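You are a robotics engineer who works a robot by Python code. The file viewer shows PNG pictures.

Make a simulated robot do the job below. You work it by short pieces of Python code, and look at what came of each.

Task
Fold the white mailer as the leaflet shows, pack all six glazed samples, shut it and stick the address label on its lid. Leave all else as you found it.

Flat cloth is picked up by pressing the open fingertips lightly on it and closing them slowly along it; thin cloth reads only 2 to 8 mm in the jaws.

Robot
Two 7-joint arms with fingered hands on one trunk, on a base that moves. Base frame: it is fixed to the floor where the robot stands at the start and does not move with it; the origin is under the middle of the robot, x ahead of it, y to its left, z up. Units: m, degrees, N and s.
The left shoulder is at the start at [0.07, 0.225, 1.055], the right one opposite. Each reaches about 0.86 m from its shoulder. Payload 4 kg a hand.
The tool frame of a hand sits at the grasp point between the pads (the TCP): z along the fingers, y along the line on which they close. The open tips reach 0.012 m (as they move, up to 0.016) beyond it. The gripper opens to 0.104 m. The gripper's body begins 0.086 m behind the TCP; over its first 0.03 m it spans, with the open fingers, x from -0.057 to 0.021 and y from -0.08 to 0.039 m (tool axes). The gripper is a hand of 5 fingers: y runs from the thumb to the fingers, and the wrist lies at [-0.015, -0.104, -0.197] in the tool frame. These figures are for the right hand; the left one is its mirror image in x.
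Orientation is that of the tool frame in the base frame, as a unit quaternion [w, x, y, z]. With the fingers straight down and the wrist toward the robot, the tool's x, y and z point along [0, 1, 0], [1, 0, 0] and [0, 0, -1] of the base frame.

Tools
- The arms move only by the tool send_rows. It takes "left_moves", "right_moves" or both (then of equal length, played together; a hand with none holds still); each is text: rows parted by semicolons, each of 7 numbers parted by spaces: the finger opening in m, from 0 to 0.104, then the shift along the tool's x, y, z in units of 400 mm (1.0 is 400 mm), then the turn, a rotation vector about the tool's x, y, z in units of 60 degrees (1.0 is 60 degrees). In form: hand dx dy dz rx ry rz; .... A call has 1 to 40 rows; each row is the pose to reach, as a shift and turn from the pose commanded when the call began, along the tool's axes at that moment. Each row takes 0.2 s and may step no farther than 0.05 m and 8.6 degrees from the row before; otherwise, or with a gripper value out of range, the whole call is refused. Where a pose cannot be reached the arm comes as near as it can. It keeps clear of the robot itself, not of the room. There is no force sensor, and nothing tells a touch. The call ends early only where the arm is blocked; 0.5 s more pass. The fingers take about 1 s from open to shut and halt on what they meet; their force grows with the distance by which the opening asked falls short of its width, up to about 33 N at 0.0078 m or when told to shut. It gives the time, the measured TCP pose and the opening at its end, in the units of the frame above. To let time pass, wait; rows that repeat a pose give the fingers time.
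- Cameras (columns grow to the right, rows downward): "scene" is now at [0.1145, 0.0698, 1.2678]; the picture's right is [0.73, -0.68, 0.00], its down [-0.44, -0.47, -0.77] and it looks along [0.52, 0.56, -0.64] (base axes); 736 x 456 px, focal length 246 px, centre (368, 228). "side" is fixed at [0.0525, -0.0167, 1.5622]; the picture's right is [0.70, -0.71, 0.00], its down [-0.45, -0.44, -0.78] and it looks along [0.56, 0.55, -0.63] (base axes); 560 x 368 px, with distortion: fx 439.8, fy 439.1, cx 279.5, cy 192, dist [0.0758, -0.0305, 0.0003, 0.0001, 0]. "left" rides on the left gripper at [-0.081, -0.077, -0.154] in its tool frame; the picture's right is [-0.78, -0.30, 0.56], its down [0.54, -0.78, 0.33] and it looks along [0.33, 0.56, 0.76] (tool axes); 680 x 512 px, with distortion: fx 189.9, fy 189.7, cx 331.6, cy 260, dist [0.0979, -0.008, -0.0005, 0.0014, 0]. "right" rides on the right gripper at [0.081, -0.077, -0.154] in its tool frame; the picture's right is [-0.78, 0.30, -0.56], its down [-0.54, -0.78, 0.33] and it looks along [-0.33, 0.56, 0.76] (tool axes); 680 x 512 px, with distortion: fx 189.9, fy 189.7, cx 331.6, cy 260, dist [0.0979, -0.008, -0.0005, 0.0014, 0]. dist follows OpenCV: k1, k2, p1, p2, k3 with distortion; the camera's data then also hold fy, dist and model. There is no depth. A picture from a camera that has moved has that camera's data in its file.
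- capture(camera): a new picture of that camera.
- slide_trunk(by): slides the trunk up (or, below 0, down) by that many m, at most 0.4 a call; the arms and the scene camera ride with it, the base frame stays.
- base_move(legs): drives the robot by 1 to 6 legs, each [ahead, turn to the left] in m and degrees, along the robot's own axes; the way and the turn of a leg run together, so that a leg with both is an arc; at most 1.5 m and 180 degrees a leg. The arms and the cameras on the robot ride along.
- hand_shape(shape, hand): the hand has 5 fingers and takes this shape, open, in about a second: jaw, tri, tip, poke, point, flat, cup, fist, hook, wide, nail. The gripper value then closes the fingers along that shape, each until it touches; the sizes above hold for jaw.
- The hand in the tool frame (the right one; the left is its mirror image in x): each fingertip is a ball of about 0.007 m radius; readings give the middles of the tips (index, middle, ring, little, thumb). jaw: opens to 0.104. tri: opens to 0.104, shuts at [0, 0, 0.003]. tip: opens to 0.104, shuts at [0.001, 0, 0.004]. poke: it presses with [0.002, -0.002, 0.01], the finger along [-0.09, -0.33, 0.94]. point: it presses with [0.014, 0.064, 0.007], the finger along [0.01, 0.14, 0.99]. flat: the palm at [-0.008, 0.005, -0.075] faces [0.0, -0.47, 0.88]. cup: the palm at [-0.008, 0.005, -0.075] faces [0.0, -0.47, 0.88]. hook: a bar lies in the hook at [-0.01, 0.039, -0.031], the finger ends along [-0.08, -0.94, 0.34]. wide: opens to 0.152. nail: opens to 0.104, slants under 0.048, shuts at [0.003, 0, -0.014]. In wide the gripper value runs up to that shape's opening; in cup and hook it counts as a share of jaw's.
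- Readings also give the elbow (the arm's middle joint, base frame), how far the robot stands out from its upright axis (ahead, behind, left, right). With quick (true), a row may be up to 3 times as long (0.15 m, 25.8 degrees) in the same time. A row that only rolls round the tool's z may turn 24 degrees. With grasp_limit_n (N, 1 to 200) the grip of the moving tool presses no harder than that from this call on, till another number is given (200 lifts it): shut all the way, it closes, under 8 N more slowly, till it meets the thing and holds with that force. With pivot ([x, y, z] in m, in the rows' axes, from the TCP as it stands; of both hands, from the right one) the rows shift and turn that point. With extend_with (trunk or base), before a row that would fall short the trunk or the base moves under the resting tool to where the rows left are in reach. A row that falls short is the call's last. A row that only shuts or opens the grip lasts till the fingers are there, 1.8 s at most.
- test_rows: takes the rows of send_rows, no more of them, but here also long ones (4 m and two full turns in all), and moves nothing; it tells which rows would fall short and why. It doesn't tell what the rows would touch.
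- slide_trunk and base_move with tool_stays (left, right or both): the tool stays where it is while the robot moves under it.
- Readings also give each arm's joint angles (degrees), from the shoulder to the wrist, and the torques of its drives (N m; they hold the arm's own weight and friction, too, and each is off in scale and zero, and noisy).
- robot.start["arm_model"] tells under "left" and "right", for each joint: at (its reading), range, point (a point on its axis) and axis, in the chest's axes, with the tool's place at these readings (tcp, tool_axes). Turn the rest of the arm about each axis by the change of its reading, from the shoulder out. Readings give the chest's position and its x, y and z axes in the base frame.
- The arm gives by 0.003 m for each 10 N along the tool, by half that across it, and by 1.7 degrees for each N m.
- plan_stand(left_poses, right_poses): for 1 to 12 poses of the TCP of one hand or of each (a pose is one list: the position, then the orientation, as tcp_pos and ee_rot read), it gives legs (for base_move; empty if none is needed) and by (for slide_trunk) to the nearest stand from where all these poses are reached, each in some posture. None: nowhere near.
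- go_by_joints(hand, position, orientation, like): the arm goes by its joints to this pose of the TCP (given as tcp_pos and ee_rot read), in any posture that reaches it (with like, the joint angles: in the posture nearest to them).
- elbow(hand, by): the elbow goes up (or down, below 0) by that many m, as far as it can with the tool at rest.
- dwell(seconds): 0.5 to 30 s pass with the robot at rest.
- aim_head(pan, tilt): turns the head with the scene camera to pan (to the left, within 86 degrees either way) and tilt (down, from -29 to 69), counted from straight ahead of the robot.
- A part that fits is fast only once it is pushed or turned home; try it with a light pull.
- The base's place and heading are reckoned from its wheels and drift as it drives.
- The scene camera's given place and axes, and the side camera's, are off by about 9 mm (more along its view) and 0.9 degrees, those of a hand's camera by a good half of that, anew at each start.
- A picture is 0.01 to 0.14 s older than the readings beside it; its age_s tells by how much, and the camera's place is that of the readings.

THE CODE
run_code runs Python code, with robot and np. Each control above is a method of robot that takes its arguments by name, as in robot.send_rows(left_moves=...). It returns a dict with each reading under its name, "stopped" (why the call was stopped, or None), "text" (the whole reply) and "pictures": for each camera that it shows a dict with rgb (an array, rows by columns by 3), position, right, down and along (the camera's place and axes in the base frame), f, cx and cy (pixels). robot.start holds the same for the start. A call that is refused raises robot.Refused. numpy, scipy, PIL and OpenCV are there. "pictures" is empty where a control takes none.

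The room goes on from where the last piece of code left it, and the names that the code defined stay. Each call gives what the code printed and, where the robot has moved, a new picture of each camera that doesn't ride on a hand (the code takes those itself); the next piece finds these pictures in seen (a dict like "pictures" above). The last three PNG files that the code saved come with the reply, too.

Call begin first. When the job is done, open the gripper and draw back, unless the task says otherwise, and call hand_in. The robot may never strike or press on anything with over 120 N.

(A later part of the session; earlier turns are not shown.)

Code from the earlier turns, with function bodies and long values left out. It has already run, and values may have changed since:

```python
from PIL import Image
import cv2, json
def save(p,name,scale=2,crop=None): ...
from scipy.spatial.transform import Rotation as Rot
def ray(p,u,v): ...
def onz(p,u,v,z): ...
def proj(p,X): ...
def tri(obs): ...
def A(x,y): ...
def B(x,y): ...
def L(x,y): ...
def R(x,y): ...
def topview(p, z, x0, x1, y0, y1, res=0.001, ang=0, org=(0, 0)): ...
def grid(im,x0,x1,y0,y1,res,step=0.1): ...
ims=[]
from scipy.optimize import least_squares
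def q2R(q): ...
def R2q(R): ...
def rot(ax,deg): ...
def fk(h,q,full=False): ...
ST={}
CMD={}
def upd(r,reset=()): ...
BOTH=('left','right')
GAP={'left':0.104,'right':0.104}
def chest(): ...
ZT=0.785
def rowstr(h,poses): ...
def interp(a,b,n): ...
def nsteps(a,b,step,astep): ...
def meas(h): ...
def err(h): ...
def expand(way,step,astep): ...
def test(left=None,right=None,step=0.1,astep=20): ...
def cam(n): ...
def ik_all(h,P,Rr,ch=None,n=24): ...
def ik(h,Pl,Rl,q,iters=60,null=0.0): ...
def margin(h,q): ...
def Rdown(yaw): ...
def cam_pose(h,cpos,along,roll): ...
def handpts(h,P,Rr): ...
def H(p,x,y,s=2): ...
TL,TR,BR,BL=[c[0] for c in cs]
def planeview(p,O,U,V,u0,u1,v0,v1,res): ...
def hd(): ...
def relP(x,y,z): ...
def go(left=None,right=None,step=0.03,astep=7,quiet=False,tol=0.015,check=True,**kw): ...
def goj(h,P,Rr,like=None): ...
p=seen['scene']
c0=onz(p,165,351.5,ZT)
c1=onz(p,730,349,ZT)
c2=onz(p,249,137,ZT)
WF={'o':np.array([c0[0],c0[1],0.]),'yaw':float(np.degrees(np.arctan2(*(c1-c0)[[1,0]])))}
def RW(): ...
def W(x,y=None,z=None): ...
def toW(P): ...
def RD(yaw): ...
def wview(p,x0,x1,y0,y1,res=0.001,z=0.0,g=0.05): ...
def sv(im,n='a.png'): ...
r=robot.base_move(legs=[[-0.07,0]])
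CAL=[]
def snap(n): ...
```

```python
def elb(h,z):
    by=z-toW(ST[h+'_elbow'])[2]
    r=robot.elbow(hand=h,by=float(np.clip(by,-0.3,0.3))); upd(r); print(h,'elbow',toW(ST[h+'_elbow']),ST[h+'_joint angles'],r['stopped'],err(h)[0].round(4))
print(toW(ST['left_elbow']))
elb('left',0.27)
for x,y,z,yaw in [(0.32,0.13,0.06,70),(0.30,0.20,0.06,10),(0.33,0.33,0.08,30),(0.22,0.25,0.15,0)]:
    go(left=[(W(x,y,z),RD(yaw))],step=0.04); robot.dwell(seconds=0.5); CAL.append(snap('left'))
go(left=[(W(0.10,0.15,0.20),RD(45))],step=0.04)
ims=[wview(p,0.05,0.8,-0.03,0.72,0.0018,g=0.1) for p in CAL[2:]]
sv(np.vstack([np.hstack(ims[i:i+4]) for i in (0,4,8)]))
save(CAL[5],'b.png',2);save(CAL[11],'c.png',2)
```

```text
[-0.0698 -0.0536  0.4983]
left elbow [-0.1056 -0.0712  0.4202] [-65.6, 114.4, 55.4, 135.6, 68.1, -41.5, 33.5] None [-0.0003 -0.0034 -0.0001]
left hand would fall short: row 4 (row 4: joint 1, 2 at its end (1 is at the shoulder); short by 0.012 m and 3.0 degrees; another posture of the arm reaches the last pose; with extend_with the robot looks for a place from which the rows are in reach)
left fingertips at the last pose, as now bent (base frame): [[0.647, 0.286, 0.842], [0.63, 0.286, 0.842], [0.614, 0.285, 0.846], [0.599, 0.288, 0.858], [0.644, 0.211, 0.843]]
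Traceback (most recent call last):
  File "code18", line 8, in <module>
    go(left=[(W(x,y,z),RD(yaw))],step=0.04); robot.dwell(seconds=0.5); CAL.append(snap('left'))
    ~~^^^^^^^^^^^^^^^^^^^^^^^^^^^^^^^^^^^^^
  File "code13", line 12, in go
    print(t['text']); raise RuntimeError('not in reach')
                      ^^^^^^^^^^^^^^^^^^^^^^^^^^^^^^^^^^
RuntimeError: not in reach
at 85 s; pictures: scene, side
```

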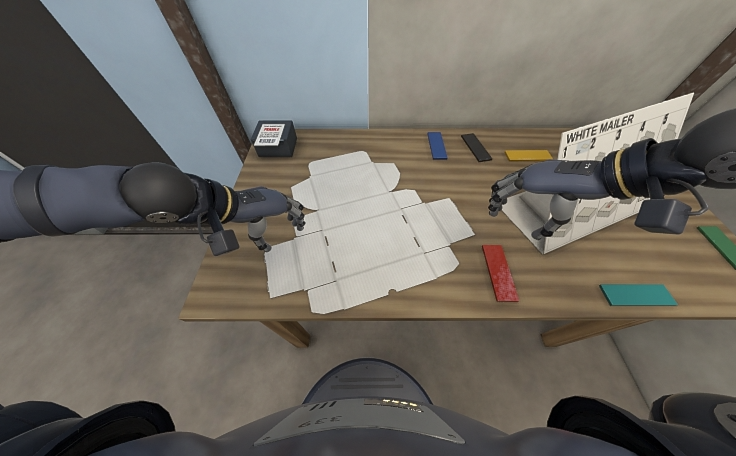

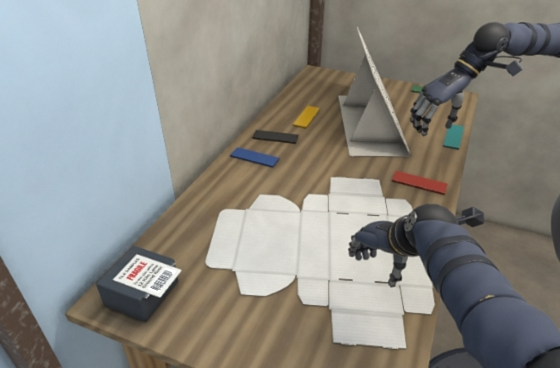

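```python
goj('left',W(0.25,0.18,0.16),RD(45),like=[40,48,-38,130,60,-80,18])
for x,y,z,yaw in [(0.32,0.13,0.06,70),(0.30,0.20,0.06,10),(0.33,0.33,0.08,30),(0.22,0.25,0.15,0)]:
    go(left=[(W(x,y,z),RD(yaw))],step=0.04); robot.dwell(seconds=0.5); CAL.append(snap('left'))
go(left=[(W(0.12,0.18,0.15),RD(30))],step=0.04)
ims=[wview(p,0.05,0.8,-0.03,0.72,0.0018,g=0.1) for p in CAL[2:]]
sv(np.vstack([np.hstack(ims[i:i+4]) for i in (0,4,8)]))
save(CAL[5],'b.png',2);save(CAL[11],'c.png',2)
```

```text
left goj None err mm [-0.1  1.4 -0.5] deg [-0.2 -0.1 -0.1] q [43.3, 50.4, -34.9, 125.3, 67.2, -81.6, 10.9]
left err mm [ 0.1 -0.2  0.6] deg [ 0.1 -0.1  0.3] gap 0.0594 q [29.7, 37.5, -50.4, 135.1, 24.0, -90.2, 46.2]
left err mm [-1.3  0.6  0.6] deg [-0.2 -0.4 -0.3] gap 0.0594 q [45.5, 42.1, -50.0, 104.4, 80.8, -71.7, -33.6]
left err mm [1.7 0.7 0.8] deg [ 0.1 -0.1 -0. ] gap 0.0594 q [56.5, 27.3, -50.9, 81.3, 69.7, -69.9, -21.4]
left err mm [ 0.2 -0.4  0.6] deg [ 0.  -0.2 -0. ] gap 0.0594 q [57.6, 43.5, -43.6, 89.8, 96.0, -88.9, -52.1]
left err mm [-0.3 -0.3  0.2] deg [-0.1  0.   0.3] gap 0.0594 q [37.9, 72.3, -32.3, 112.3, 97.2, -69.0, -29.6]
at 99 s; pictures: scene, side, a.png, b.png, c.png
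```

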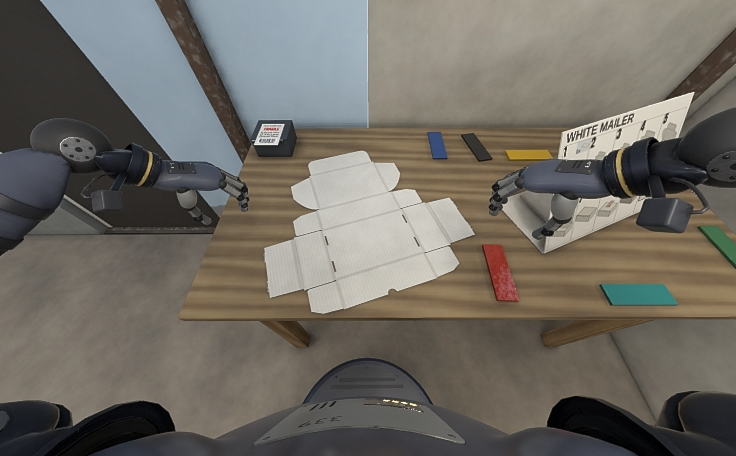

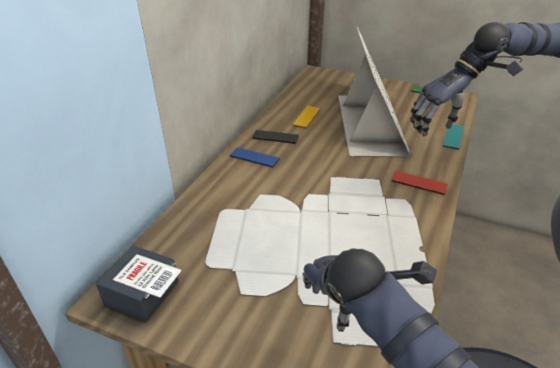

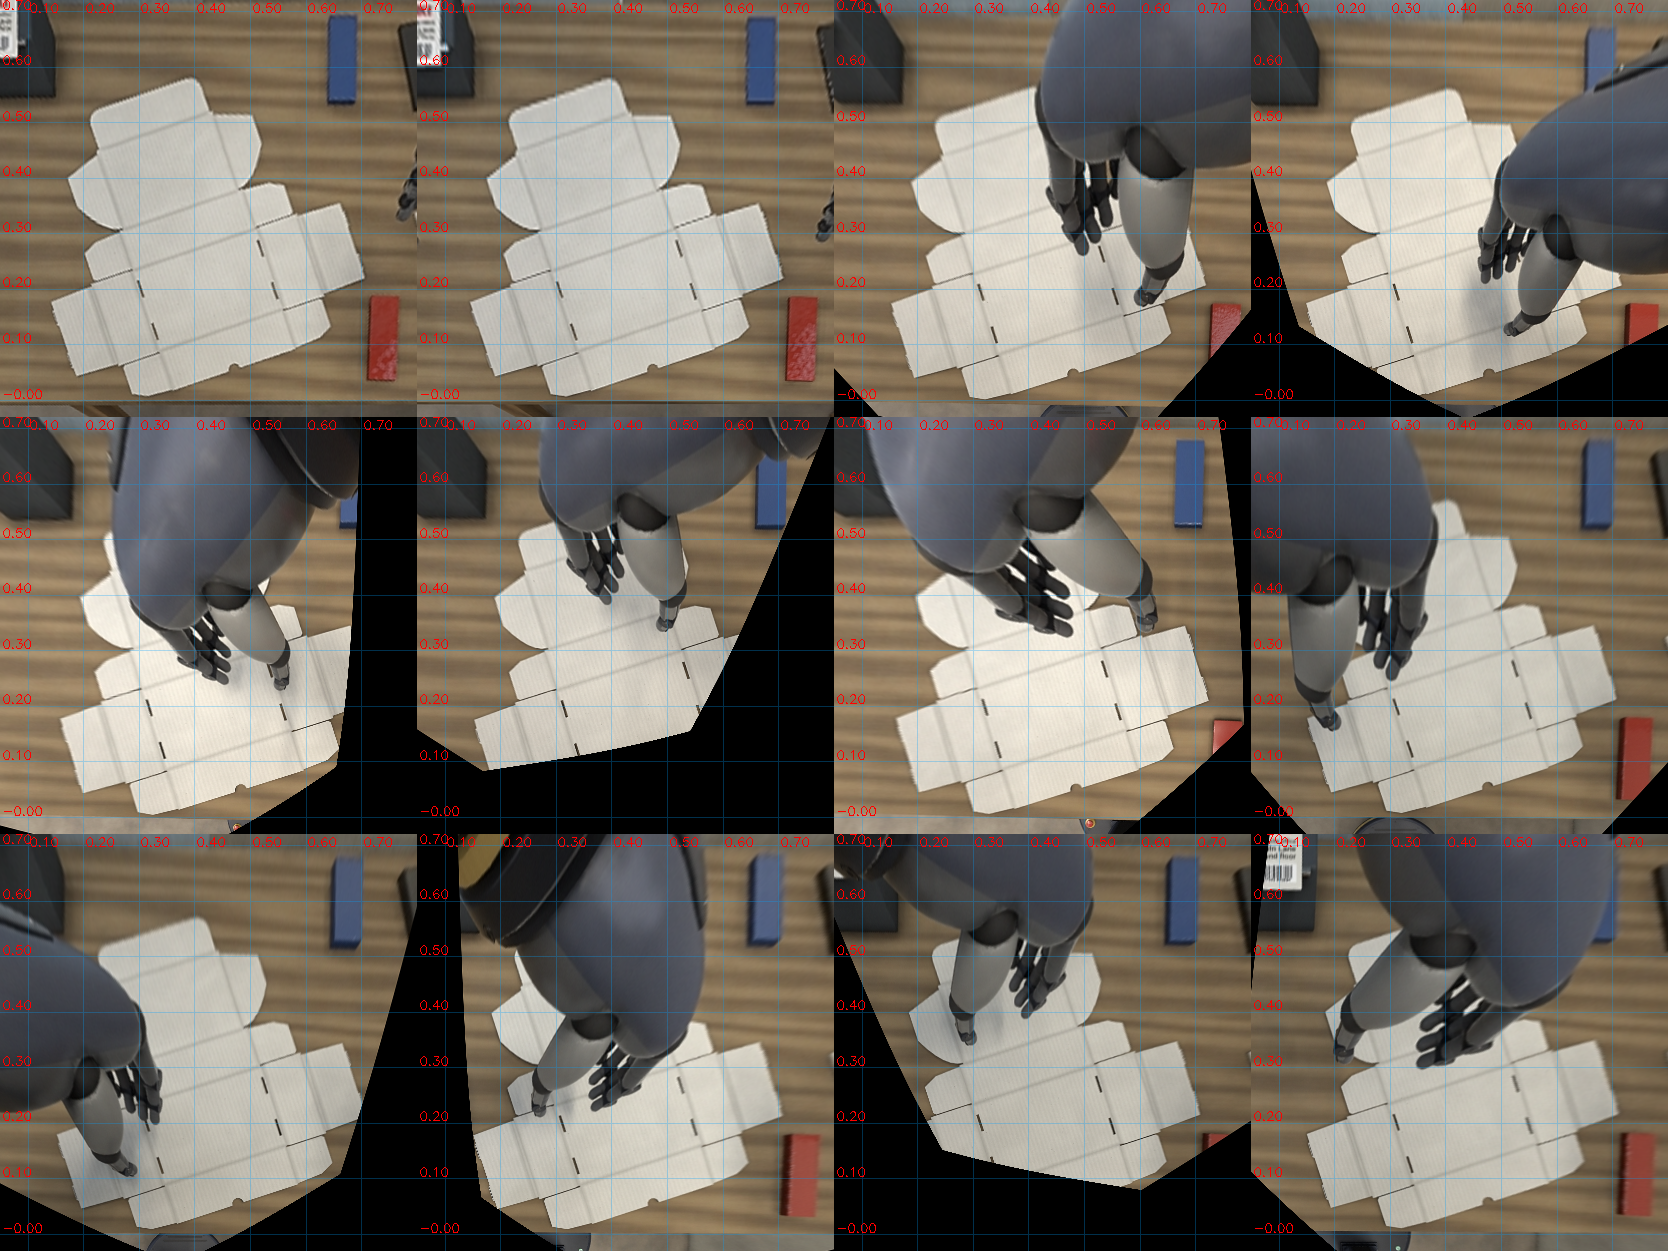

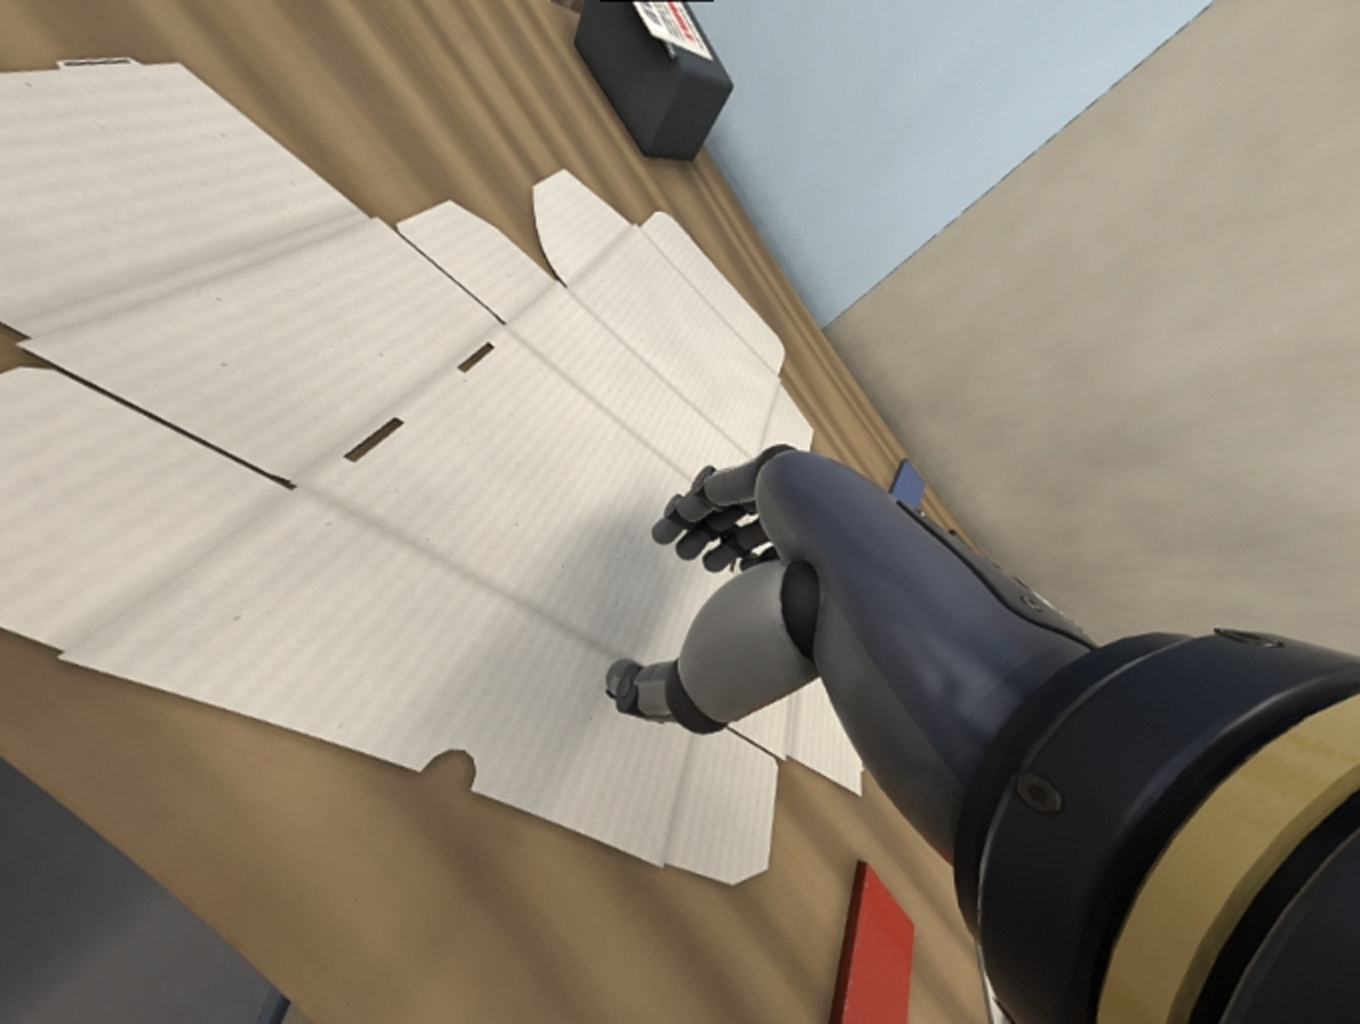

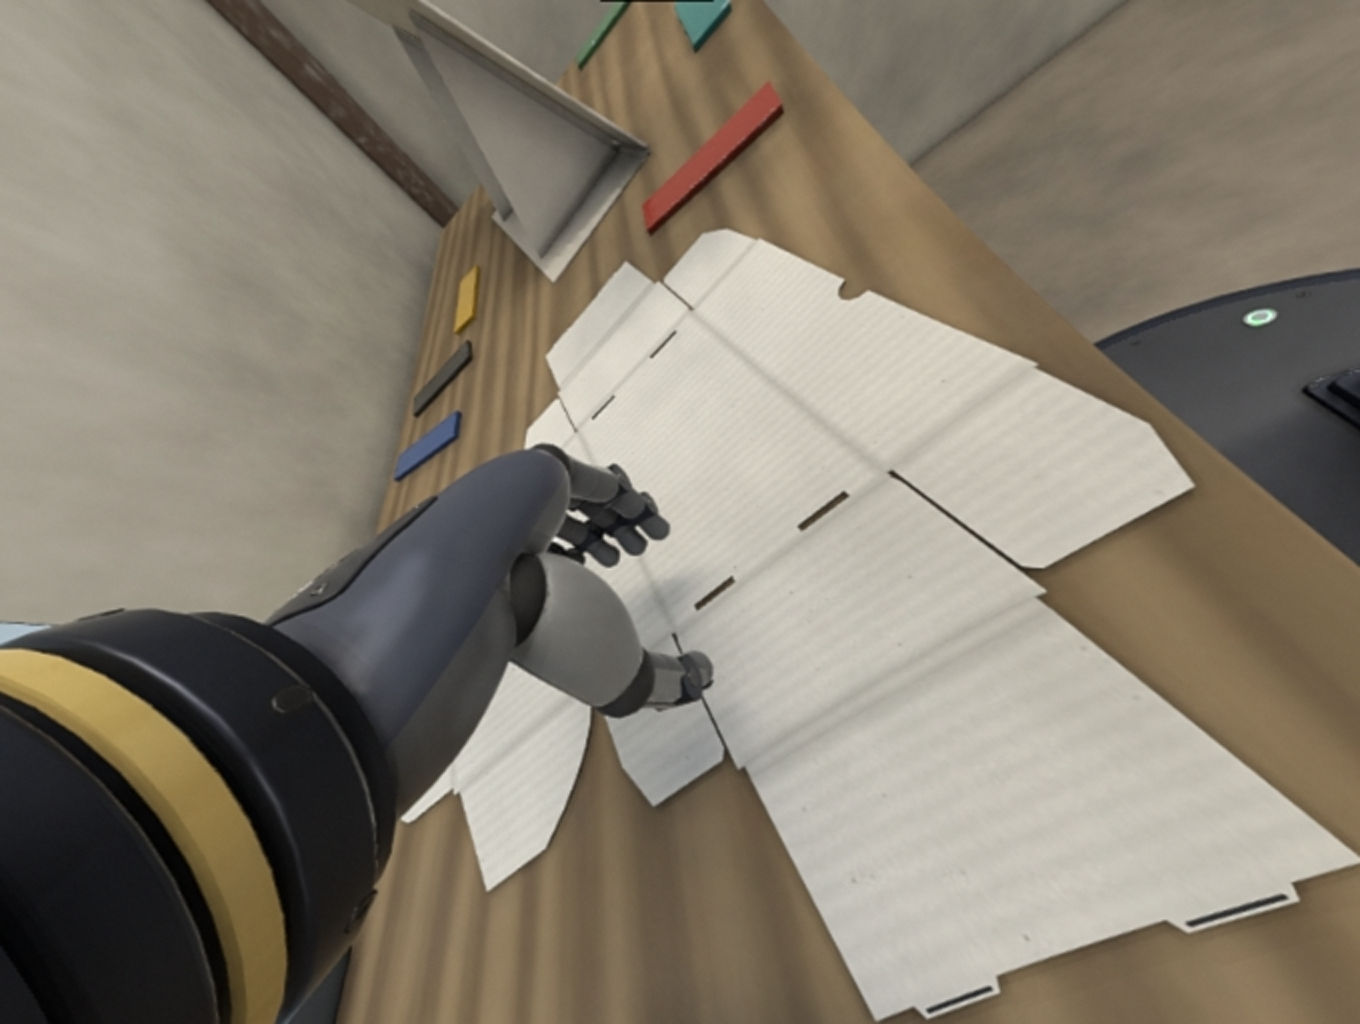

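```python
F0={'Lfar':(243,716),'Lnear':(299,883),'FLear':(423,924),'notch':(653,862),'FRear':(870,772),'Rnear':(946,664),'Rfar':(891,497),'BRear':(765,456),
'Rdust':(694,299),'tuckR':(562,217),'tuckL':(335,293),'Ldust':(280,438),'BLear':(318,608),'sLf':(443,688),'sLn':(475,783),'sRf':(712,597),'sRn':(745,692),
'cLf':(422,647),'cLn':(486,831),'cRf':(702,551),'cRn':(765,736),'lidL':(347,377),'lidR':(601,291),'gLn':(402,861),'gLf':(337,673),'gRn':(852,708),'gRf':(787,521),'jL':(398,556),'jR':(668,462)}
FN=list(F0); FP=np.array([W(-0.05+x*0.0008,0.75-y*0.0008,0) for x,y in F0.values()])
CORR={n:np.zeros(6) for n in('scene','left','right','side')}
def fix(p,c=None):
    c=CORR[p['name']] if c is None else c
    Rc=np.array([p['right'],p['down'],p['along']]).T
    u,s,vt=np.linalg.svd(Rc); Rc=u@vt
    q=dict(p); q['position']=np.array(p['position'])+Rc@c[:3]; R2=Rc@Rot.from_rotvec(c[3:]).as_matrix()
    q['right'],q['down'],q['along']=R2.T; return q
def patch(p,X,half,res):
    im=planeview(p,X,RW()[:,0],RW()[:,1],-half,half+res/2,-half-res/2,half,res)
    return im
def feat(im):
    g=im.astype(np.float32); return cv2.GaussianBlur(g[...,2],(0,0),1.2)
def track(ref,views,FP,search=0.02,thr=0.85):
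    obs=[]; res=0.0006
    for j,X in enumerate(FP):
        T=feat(patch(ref,X,0.018,res))
        for i,p in enumerate(views):
            I=patch(p,X,0.018+search,res)
            m=cv2.matchTemplate(feat(I),T,cv2.TM_CCOEFF_NORMED); _,mx,_,(a,b)=cv2.minMaxLoc(m)
            if mx<thr or a in(0,m.shape[1]-1) or b in(0,m.shape[0]-1): continue
            sub=I[b:b+T.shape[0],a:a+T.shape[1]]
            if (sub.max(-1)==0).mean()>0.0: continue
            da=0.5*(m[b,a-1]-m[b,a+1])/(m[b,a-1]-2*m[b,a]+m[b,a+1]); db=0.5*(m[b-1,a]-m[b+1,a])/(m[b-1,a]-2*m[b,a]+m[b+1,a])
            c=(m.shape[0]-1)/2
            Y=X+RW()@np.array([(a+da-c)*res,-(b+db-c)*res,0])
            obs.append((i,j,proj(p,Y)[0],mx))
    return obs
def bundle(obs,FP):
    names=['scene','left','right']; nv=len(CAL)
    def unpack(x): return {n:x[6*k:6*k+6] for k,n in enumerate(names)},x[18:18+FP.size].reshape(-1,3),x[18+FP.size:].reshape(nv,6)
    byv=[[o for o in obs if o[0]==i] for i in range(nv)]
    def f(x):
        C,P,D=unpack(x); out=[]
        for i in range(nv):
            if not byv[i]: continue
            q=fix(CAL[i],C[CAL[i]['name']]+D[i])
            out.append(((proj(q,P[[o[1] for o in byv[i]]])-np.array([o[2] for o in byv[i]]))/0.35).ravel())
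        for n in names: out.append(C[n]/np.r_[[0.008]*3,[0.015]*3])
        out.append((D/np.r_[[0.0005]*3,[0.0015]*3]).ravel()); out.append((P-FP).ravel()/0.05)
        return np.concatenate(out)
    x0=np.r_[np.concatenate([CORR[n] for n in names]),FP.ravel(),np.zeros(nv*6)]
    s=least_squares(f,x0,loss='soft_l1',x_scale=0.001,max_nfev=40)
    C,P,D=unpack(s.x); rr=f(s.x)[:2*len(obs)]*0.35
    print('n',len(obs),'median px',np.median(np.abs(rr)),'90%',np.percentile(np.abs(rr),90))
    for n in names: CORR[n]=C[n].copy(); print(n,C[n][:3]*1000,np.degrees(C[n][3:]))
    return P
obs=track(fix(CAL[0]),[fix(p) for p in CAL],FP,0.022,0.88); FP1=bundle(obs,FP)
obs=track(fix(CAL[0]),[fix(p) for p in CAL],FP1,0.005,0.88); FP2=bundle(obs,FP1)
for j,n in enumerate(FN): print(n,toW(FP2[j]).round(4),sum(o[1]==j for o in obs))
```

```text
n 310 median px 0.062599057102247 90% 0.15598464904710171
scene [ 5.2269 -3.9698  2.5039] [-0.5317  0.354   0.71  ]
left [-0.6491  2.1578  1.4421] [0.2446 0.2715 0.0039]
right [0.4117 1.1489 8.2542] [ 0.5389  0.2907 -0.0653]
n 312 median px 0.055547199059873265 90% 0.15785427829596874
scene [ 5.1647 -4.0436  2.8801] [-0.5713  0.3585  0.69  ]
left [-0.1977  2.4493  1.9173] [ 0.2493  0.2654 -0.0275]
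right [-0.0428  1.4435  8.7241] [ 0.5503  0.301  -0.1037]
Lfar [ 0.1516  0.1816 -0.005 ] 11
Lnear [ 0.1943  0.0476 -0.0052] 10
FLear [ 0.2934  0.0139 -0.0054] 11
notch [ 0.4791  0.0609 -0.0055] 12
FRear [ 0.6548  0.1306 -0.0059] 10
Rnear [ 0.7169  0.2156 -0.0059] 11
Rfar [ 0.6743  0.3488 -0.0058] 10
BRear [ 0.5732  0.3829 -0.0056] 12
Rdust [ 0.5182  0.5067 -0.005 ] 8
tuckR [ 0.4132  0.5735 -0.005 ] 7
tuckL [ 0.2313  0.5161 -0.0047] 10
Ldust [ 0.1856  0.4026 -0.0049] 12
BLear [ 0.2136  0.2666 -0.005 ] 13
sLf [ 0.3124  0.202  -0.0055] 13
sLn [ 0.3369  0.1257 -0.0054] 12
sRf [ 0.53    0.2714 -0.006 ] 12
sRn [ 0.5552  0.195  -0.0058] 12
cLf [ 0.296   0.2349 -0.0056] 11
cLn [ 0.3454  0.0875 -0.0059] 12
cRf [ 0.522   0.308  -0.0059] 9
cRn [ 0.5711  0.1597 -0.0062] 12
lidL [ 0.239   0.4504 -0.0057] 10
lidR [ 0.4433  0.5147 -0.0052] 7
gLn [ 0.2772  0.0642 -0.0054] 11
gLf [ 0.228   0.2153 -0.0052] 12
gRn [ 0.6407  0.1815 -0.006 ] 11
gRf [ 0.5906  0.3309 -0.0056] 12
jL [ 0.2783  0.3089 -0.006 ] 11
jR [ 0.4959  0.3796 -0.0059] 8
at 99 s; pictures: none, as the robot has not moved
```

```python
FD={n:FP2[j] for j,n in enumerate(FN)}
cen=(FD['cLf']+FD['cLn']+FD['cRf']+FD['cRn'])/4
du=(FD['Rnear']-FD['Lnear'])+(FD['Rfar']-FD['Lfar']); byaw=np.degrees(np.arctan2(du[1],du[0])); print(cen,toW(cen),byaw-WF['yaw'])
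Rb=rot([0,0,1],byaw)
for n in FN: print(n,((FD[n]-cen)@Rb*1000).round(1))
def gridim(im,x0,x1,y0,y1,res,g):
    ov=im.copy()
    xs=np.arange(np.ceil(x0/g-1e-6)*g,x1,g); ys=np.arange(np.ceil(y0/g-1e-6)*g,y1,g)
    for x in xs: c=int(round((x-x0)/res)); cv2.line(ov,(c,0),(c,im.shape[0]),(0,160,255),1)
    for y in ys: c=int(round((y1-y)/res)); cv2.line(ov,(0,c),(im.shape[1],c),(0,160,255),1)
    im=cv2.addWeighted(ov,.25,im,.75,0)
    for x in xs: cv2.putText(im,'%d'%round(x*1000),(int((x-x0)/res)+2,12),0,0.4,(255,0,0),1)
    for y in ys: cv2.putText(im,'%d'%round(y*1000),(2,int((y1-y)/res)-2),0,0.4,(255,0,0),1)
    return im
def pv(p,O,R_,x0,x1,y0,y1,res,g=0.02):
    im=planeview(p,O,R_[:,0],R_[:,1],x0,x1,y0,y1,res)
    return gridim(im,x0,x1,y0,y1,res,g) if g else im
st=np.array([pv(fix(p),cen,Rb,-0.3,0.3,-0.17,0.39,0.0004,0) for p in CAL]).astype(np.float32)
sv(gridim(np.median(st[[0,1,2,3,4,5,9,10]],0).astype(np.uint8),-0.3,0.3,-0.17,0.39,0.0004,0.02))
sv(pv(fix(CAL[11]),cen,Rb,-0.29,-0.08,-0.16,0.10,0.0002,0.01),'b.png')
```

```text
[0.7219 0.3563 0.7791] [ 0.4336  0.1975 -0.0059] 17.777846488725263
Lfar [-273.4   71.     0.9]
Lnear [-273.7  -69.7    0.7]
FLear [-189.6 -132.     0.5]
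notch [   1.6 -144.     0.4]
FRear [ 190.1 -131.3   -0. ]
Rnear [275.3 -69.3  -0. ]
Rfar [275.4  70.6   0. ]
BRear [189.5 134.    0.3]
Rdust [174.9 268.6   0.9]
tuckR [ 95.4 364.2   0.9]
tuckL [-95.4 365.1   1.1]
Ldust [-173.5  271.     1. ]
BLear [-188.4  133.     0.9]
sLf [-114.    41.3    0.4]
sLn [-114.   -38.9    0.5]
sRf [114.3  40.9  -0.1]
sRn [115.  -39.5   0.1]
cLf [-119.6   77.6    0.3]
cLn [-117.6  -77.8    0. ]
cRf [117.9  78.2  -0. ]
cRn [119.3 -78.   -0.3]
lidL [-108.1  300.3    0.2]
lidR [106.1 299.1   0.7]
gLn [-189.6  -79.2    0.5]
gLf [-190.3   79.7    0.7]
gRn [192.3 -78.5  -0.1]
gRf [190.2  79.1   0.3]
jL [-113.9  153.5   -0.1]
jR [114.9 154.4  -0.1]
at 99 s; pictures: a.png, b.png
```

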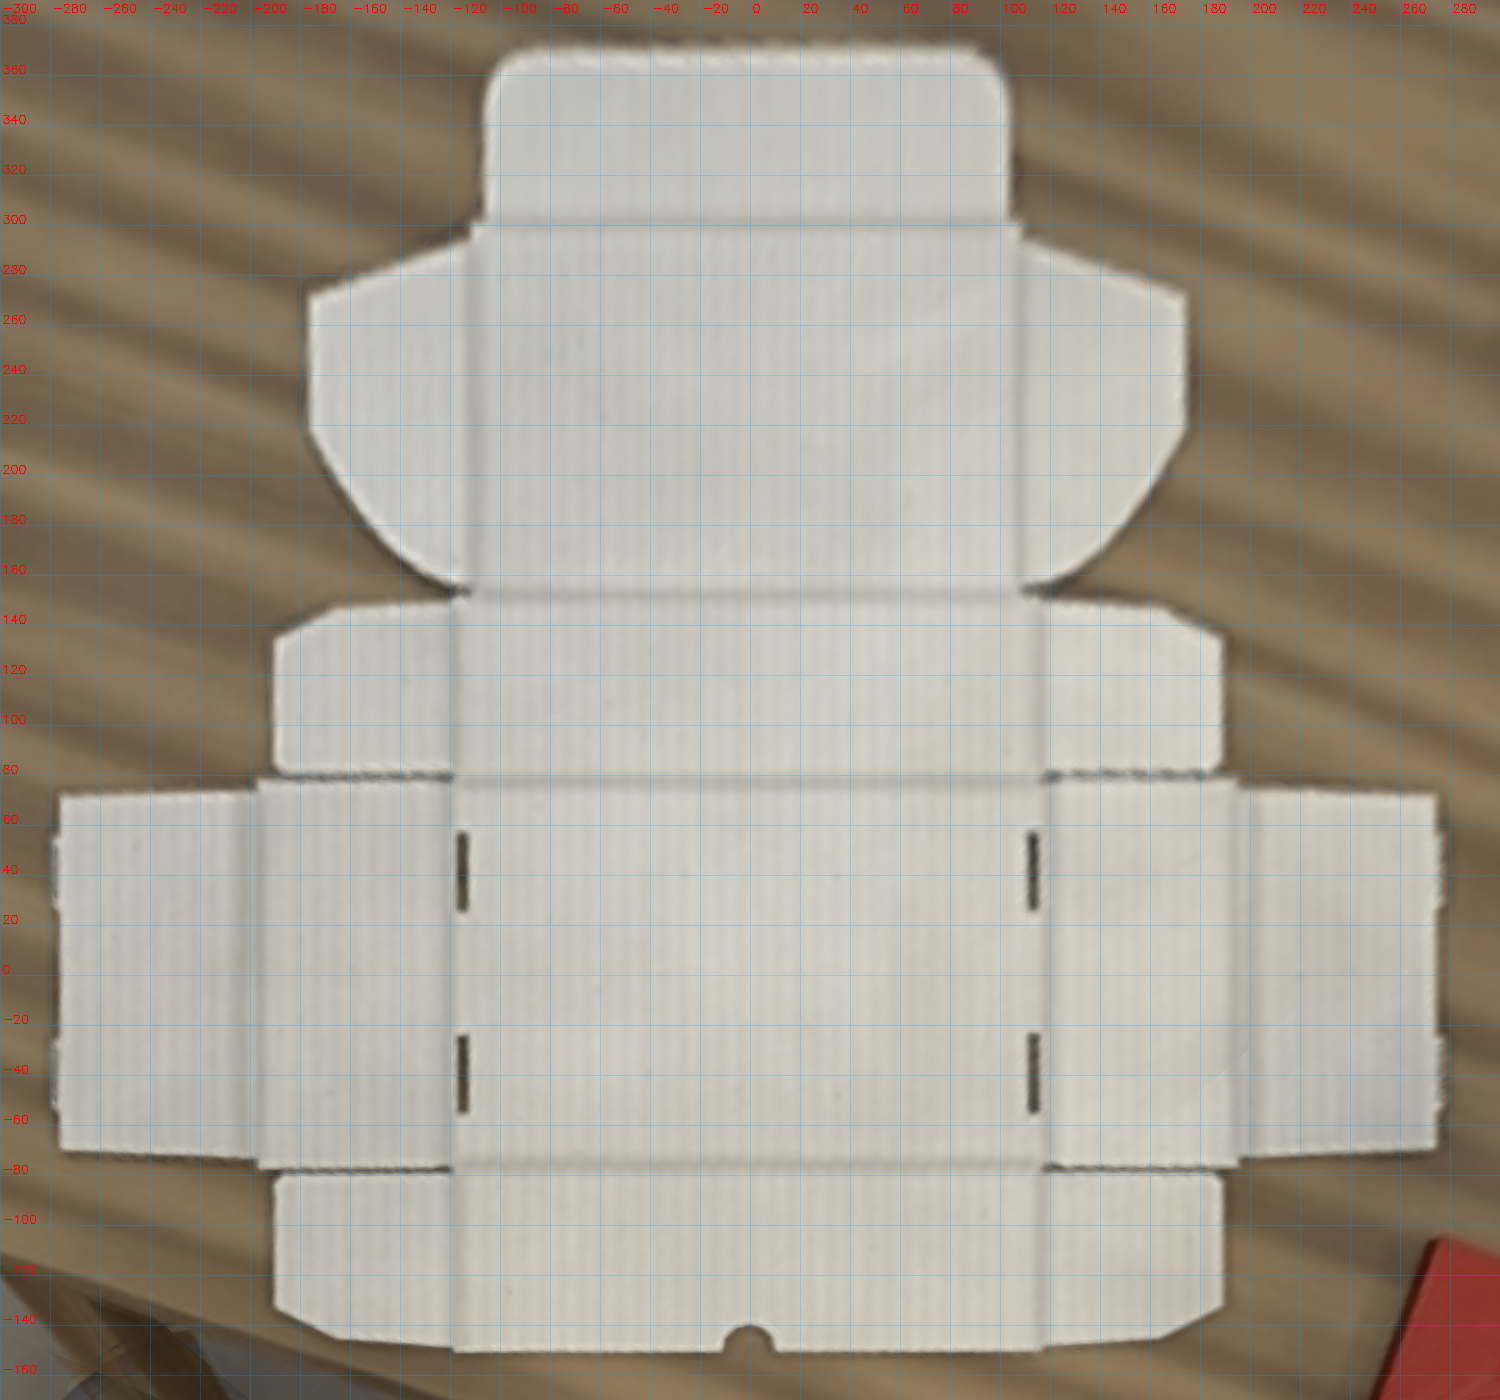

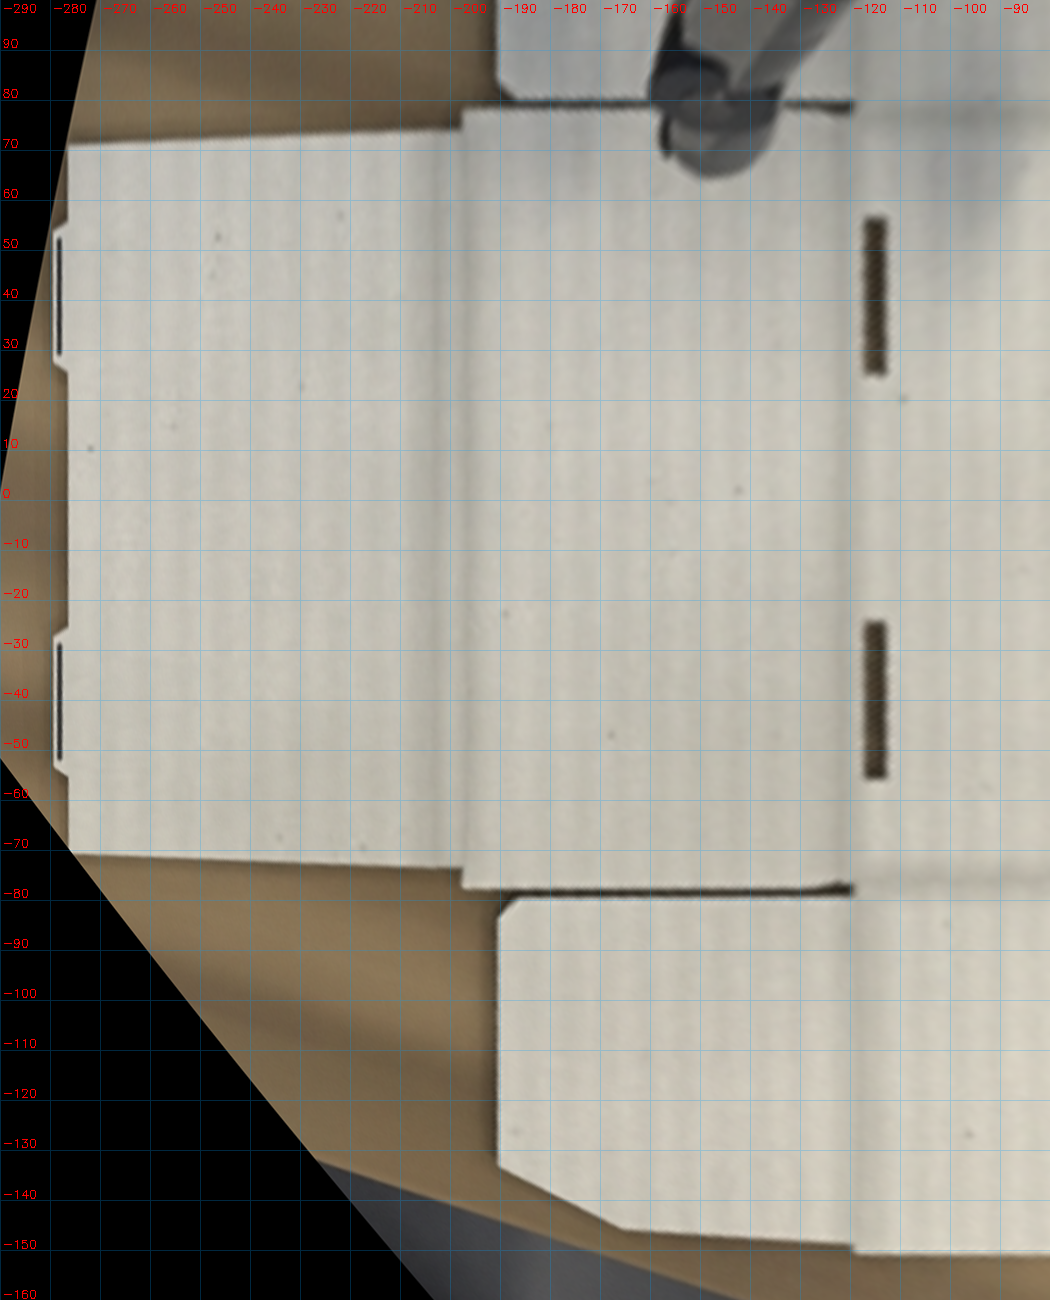

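```python
def shape(h,s):
    r=robot.hand_shape(shape=s,hand=h); upd(r); GAP[h]=min(0.104,ST[h+'_finger_gap']) if s!='wide' else 0.15
    return r
def grip(h,g,n=3,**kw):
    rows=[(CMD[h][0],CMD[h][1],g)]*n
    r=robot.send_rows(**{h+'_moves':rowstr(h,rows)},**kw); upd(r); GAP[h]=g; return r
go(left=[(W(0.08,0.22,0.15),RD(30))],right=[(W(0.45,0.12,0.30),RD(180))])
upd(robot.aim_head(pan=0,tilt=30))
ims=[];TIPS={}
def side_img(label):
    p=fix(snap('scene')); P,Rr=meas('right')
    im=planeview(p,P,-Rr[:,1],-Rr[:,2],-0.125,0.125,-0.03,0.16,0.0006)
    im=gridim(im,-0.125,0.125,-0.03,0.16,0.0006,0.02); cv2.putText(im,label,(30,40),0,0.7,(255,255,0),2); ims.append(im)
for s,gs in [('jaw',[0.104,0.04,0.0]),('tip',[0.05,0]),('nail',[0.048,0.025,0]),('poke',[None]),('point',[None]),('flat',[None]),('hook',[None])]:
    shape('right',s)
    for g in gs:
        if g is not None: grip('right',g)
        print(s,g,ST['right_finger_gap'],ST['right_fingertips']); TIPS[(s,g)]=np.array(ST['right_fingertips']); side_img('%s %s'%(s,g))
sv(np.vstack([np.hstack(ims[i:i+4]) for i in (0,4,8)]))
shape('right','jaw')
```

```text
left err mm [-1.4  0.4 -0.3] deg [-0.3 -0.   0.1] gap 0.0594 q [42.1, 67.6, -32.5, 99.4, 98.0, -74.8, -38.6]
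right err mm [-0.3 -0.   1.2] deg [ 0.2  0.3 -0. ] gap 0.0585 q [76.7, 30.5, -48.1, 114.4, 99.1, -89.7, -7.7]
jaw 0.104 0.0969 [[0.0058, 0.0574, 0.0032], [-0.0109, 0.0592, 0.0039], [-0.0279, 0.0599, 0.0008], [-0.0419, 0.0537, -0.0171], [0.0002, -0.0608, 0.0007]]
jaw 0.04 0.0407 [[0.0055, 0.0266, 0.0034], [-0.0113, 0.0271, 0.0038], [-0.0272, 0.028, -0.0002], [-0.0421, 0.0306, -0.0121], [0.001, -0.0266, 0.0035]]
jaw 0.0 0.0 [[0.0069, 0.0032, 0.0046], [-0.0099, 0.0025, 0.0032], [-0.0268, 0.0033, 0.0007], [-0.0429, 0.0069, -0.0119], [-0.0017, -0.0014, 0.0005]]
tip 0.05 0.05 [[0.0, 0.0321, 0.0041], [-0.0089, -0.0045, -0.0475], [-0.0248, -0.0076, -0.0544], [-0.0362, -0.0076, -0.0606], [0.0001, -0.0332, 0.0027]]
tip 0 0.0 [[0.002, -0.0002, 0.0032], [-0.0089, -0.0036, -0.048], [-0.0253, -0.0073, -0.0558], [-0.0362, -0.0081, -0.0625], [-0.0002, -0.0094, 0.003]]
nail 0.048 0.0484 [[0.0016, 0.0308, -0.0143], [-0.0084, -0.0037, -0.0471], [-0.0248, -0.0078, -0.055], [-0.0366, -0.0082, -0.0621], [0.0011, -0.0322, -0.0146]]
nail 0.025 0.0248 [[0.0017, 0.0193, -0.0142], [-0.0084, -0.0037, -0.0471], [-0.0248, -0.0078, -0.055], [-0.0377, -0.0077, -0.0622], [0.0027, -0.0204, -0.0145]]
nail 0 0.0 [[0.0049, 0.0021, -0.014], [-0.0093, -0.0031, -0.0508], [-0.0254, -0.0071, -0.0584], [-0.0368, -0.0084, -0.065], [0.0024, -0.0057, -0.0151]]
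poke None 0.0 [[0.0025, 0.004, 0.0032], [-0.0105, -0.0034, -0.0422], [-0.0241, -0.0059, -0.0525], [-0.0377, -0.0081, -0.0549], [0.0113, 0.001, -0.038]]
point None 0.0 [[0.0139, 0.0633, 0.0011], [-0.01, -0.008, -0.055], [-0.0253, -0.0094, -0.059], [-0.0381, -0.0105, -0.062], [0.0194, 0.033, -0.028]]
flat None 0.0 [[0.0124, 0.0942, -0.0221], [-0.0099, 0.0977, -0.0119], [-0.0322, 0.0876, -0.0134], [-0.0566, 0.0661, -0.0274], [0.0423, 0.0559, -0.0473]]
hook None 0.0401 [[0.0078, 0.0362, -0.0138], [-0.0109, 0.039, -0.0089], [-0.0276, 0.0348, -0.0132], [-0.048, 0.0264, -0.0282], [0.0468, 0.0508, -0.043]]
at 128 s; pictures: scene, side, a.png
```

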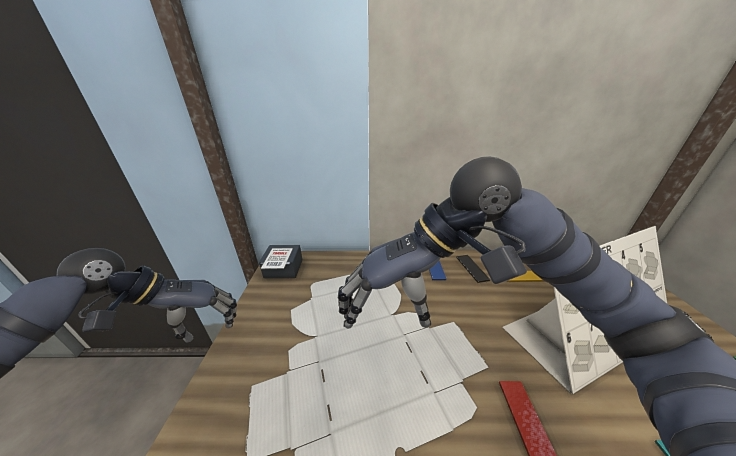

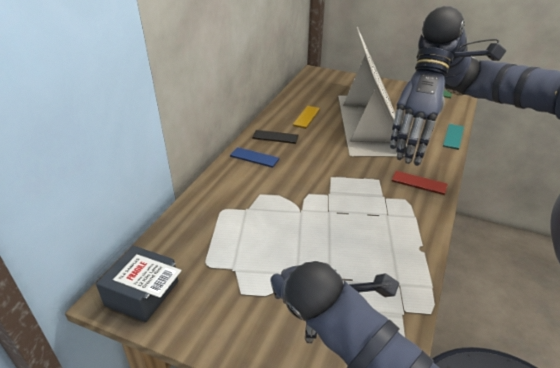

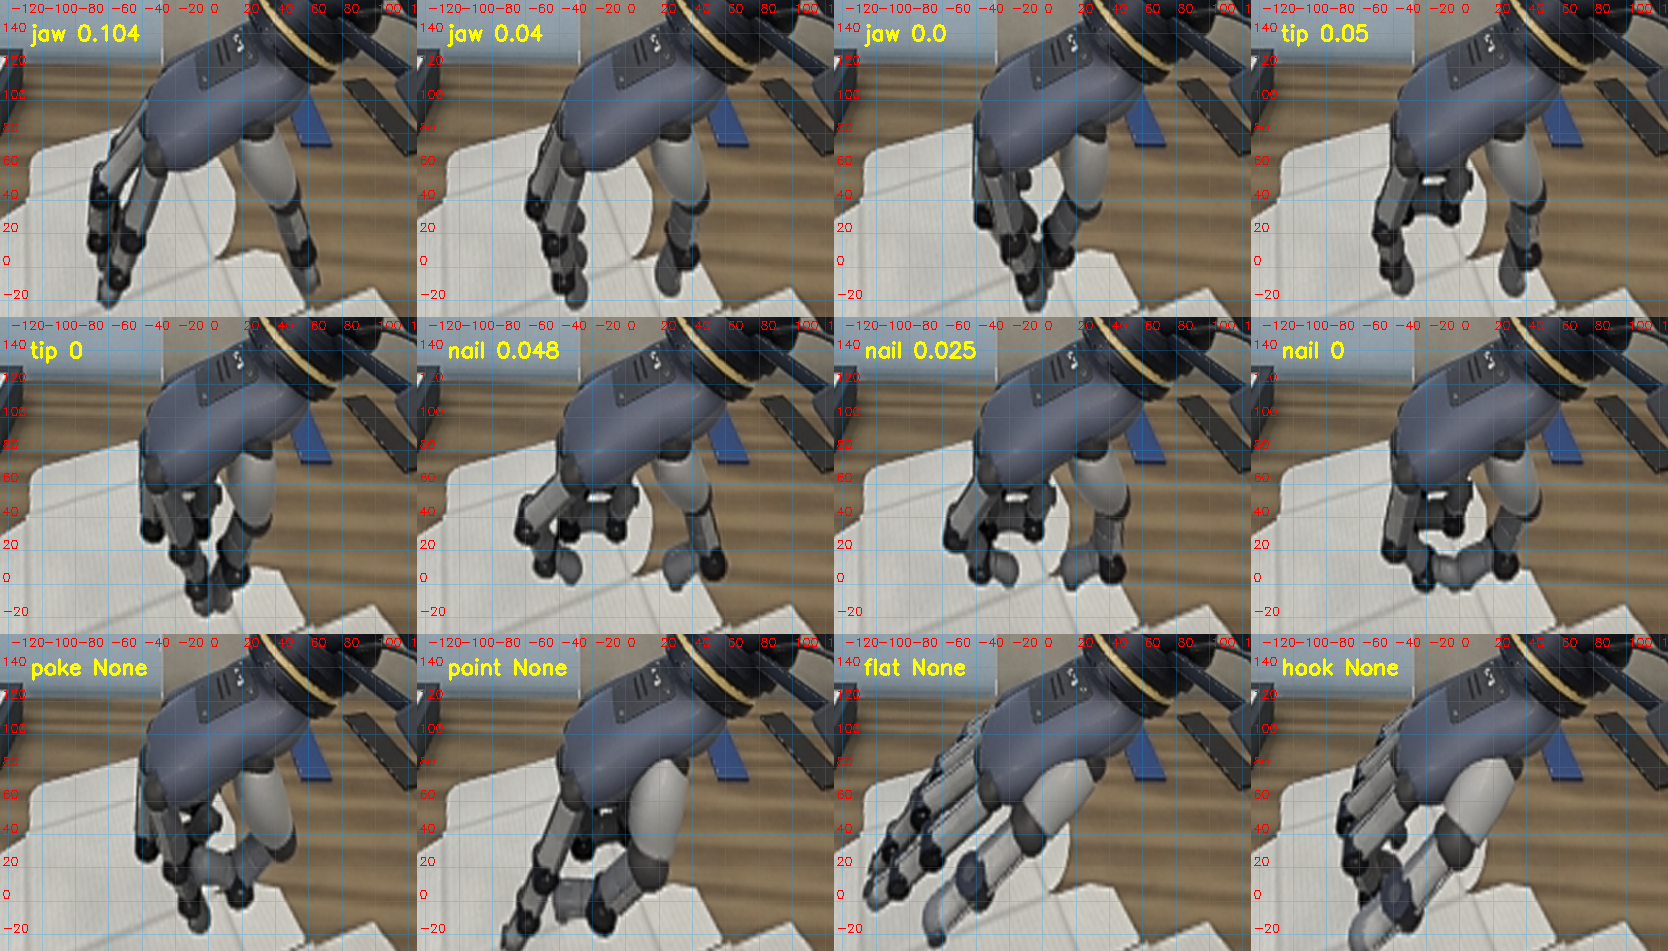

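```python
ZT=0.778
upd(robot.aim_head(pan=0,tilt=55))
p=fix(CAL[0])
def edge_pts(p,xs,y0,y1):
    out=[]
    for x in xs:
        im=planeview(p,W(x,0,0),RW()[:,0],RW()[:,1],-0.01,0.01,y0,y1,0.0005).astype(float).mean(1)
        s=(im[:,0]-im[:,2]); g=np.diff(cv2.GaussianBlur(s.reshape(-1,1),(0,0),1.5).ravel()); k=np.argmin(g); out.append((x,y1-(k+.5)*0.0005))
    return np.array(out)
sv(wview(p,-0.05,1.3,-0.05,0.75,0.001))
sv(wview(fix(CAL[11]),0.1,0.8,-0.05,0.1,0.0005,g=0.02),'b.png')
BOX={'c':cen.copy(),'yaw':byaw}; BOX['c']+=Rb@np.array([0.0004,0,0])
def RB(): return rot([0,0,1],BOX['yaw'])
def Bx(u,v=None,z=None):
    a=np.array(u,float) if v is None else np.array([u,v,z],float)
    return np.array([BOX['c'][0],BOX['c'][1],ZT])+(a/1000)@RB().T
def toB(P): return (np.array(P)-np.array([BOX['c'][0],BOX['c'][1],ZT]))@RB()*1000
def RDb(yaw): return Rdown(BOX['yaw']+yaw)
def tipsW(h):
    P,Rr=meas(h); return P+np.array(ST[h+'_fingertips'])@Rr.T
go(right=[(Bx(0,0,60),RDb(160),0.08),(Bx(0,0,22),None)])
for z in [18,16,15,14,13,12,11,10,9]:
    go(right=[(Bx(0,0,z),None)],quiet=True); upd(robot.dwell(seconds=0.5))
    print(z,toB(meas('right')[0]).round(1),toB(tipsW('right'))[:,2].round(1),ST['right_joint torques'])
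```

```text
right err mm [-0.1 -0.6 -0.3] deg [ 0.   0.  -0.1] gap 0.0802 q [50.2, 28.9, -63.1, 95.7, 76.4, -66.1, -34.7]
18 [-0.6 -1.6 17.9] [13.4 13.5 17.6 33.  15. ] [21.78, 0.57, 7.31, 3.11, 0.63, 0.64, 0.02]
16 [-1.  -0.  17.8] [13.4 13.6 17.6 33.  14.7] [19.41, 0.99, 6.98, 2.6, 0.43, 0.57, 0.03]
15 [-1.  -0.4 17.9] [13.7 13.8 17.8 33.3 14.7] [19.0, 1.73, 6.53, 2.08, 0.07, 0.32, 0.01]
14 [-1.1  0.2 17.6] [13.4 13.5 17.5 33.  14.4] [19.21, 1.03, 6.25, 1.84, -0.09, 0.37, 0.0]
13 [-0.7  0.2 16.7] [12.6 12.7 16.8 32.2 13.4] [17.48, 2.19, 5.02, 1.62, -0.06, 0.16, 0.01]
12 [-0.5  0.2 16.6] [12.7 13.9 16.9 32.4 13.1] [16.31, 2.34, 4.08, 1.72, -0.26, -0.15, -0.03]
11 [-0.7  0.1 17.1] [13.5 13.5 17.8 33.4 13.3] [14.69, 3.09, 3.14, 1.03, -0.73, -0.17, -0.08]
10 [-0.6  0.2 16.6] [12.7 12.7 17.  32.6 13. ] [14.86, 2.77, 3.13, 1.01, -0.85, -0.35, 0.04]
9 [ 0.2 -0.3 17.6] [13.3 13.2 17.5 33.  12.7] [12.07, 1.01, 1.43, 0.37, -0.65, -0.11, 0.0]
at 141 s; pictures: scene, side, a.png, b.png
```

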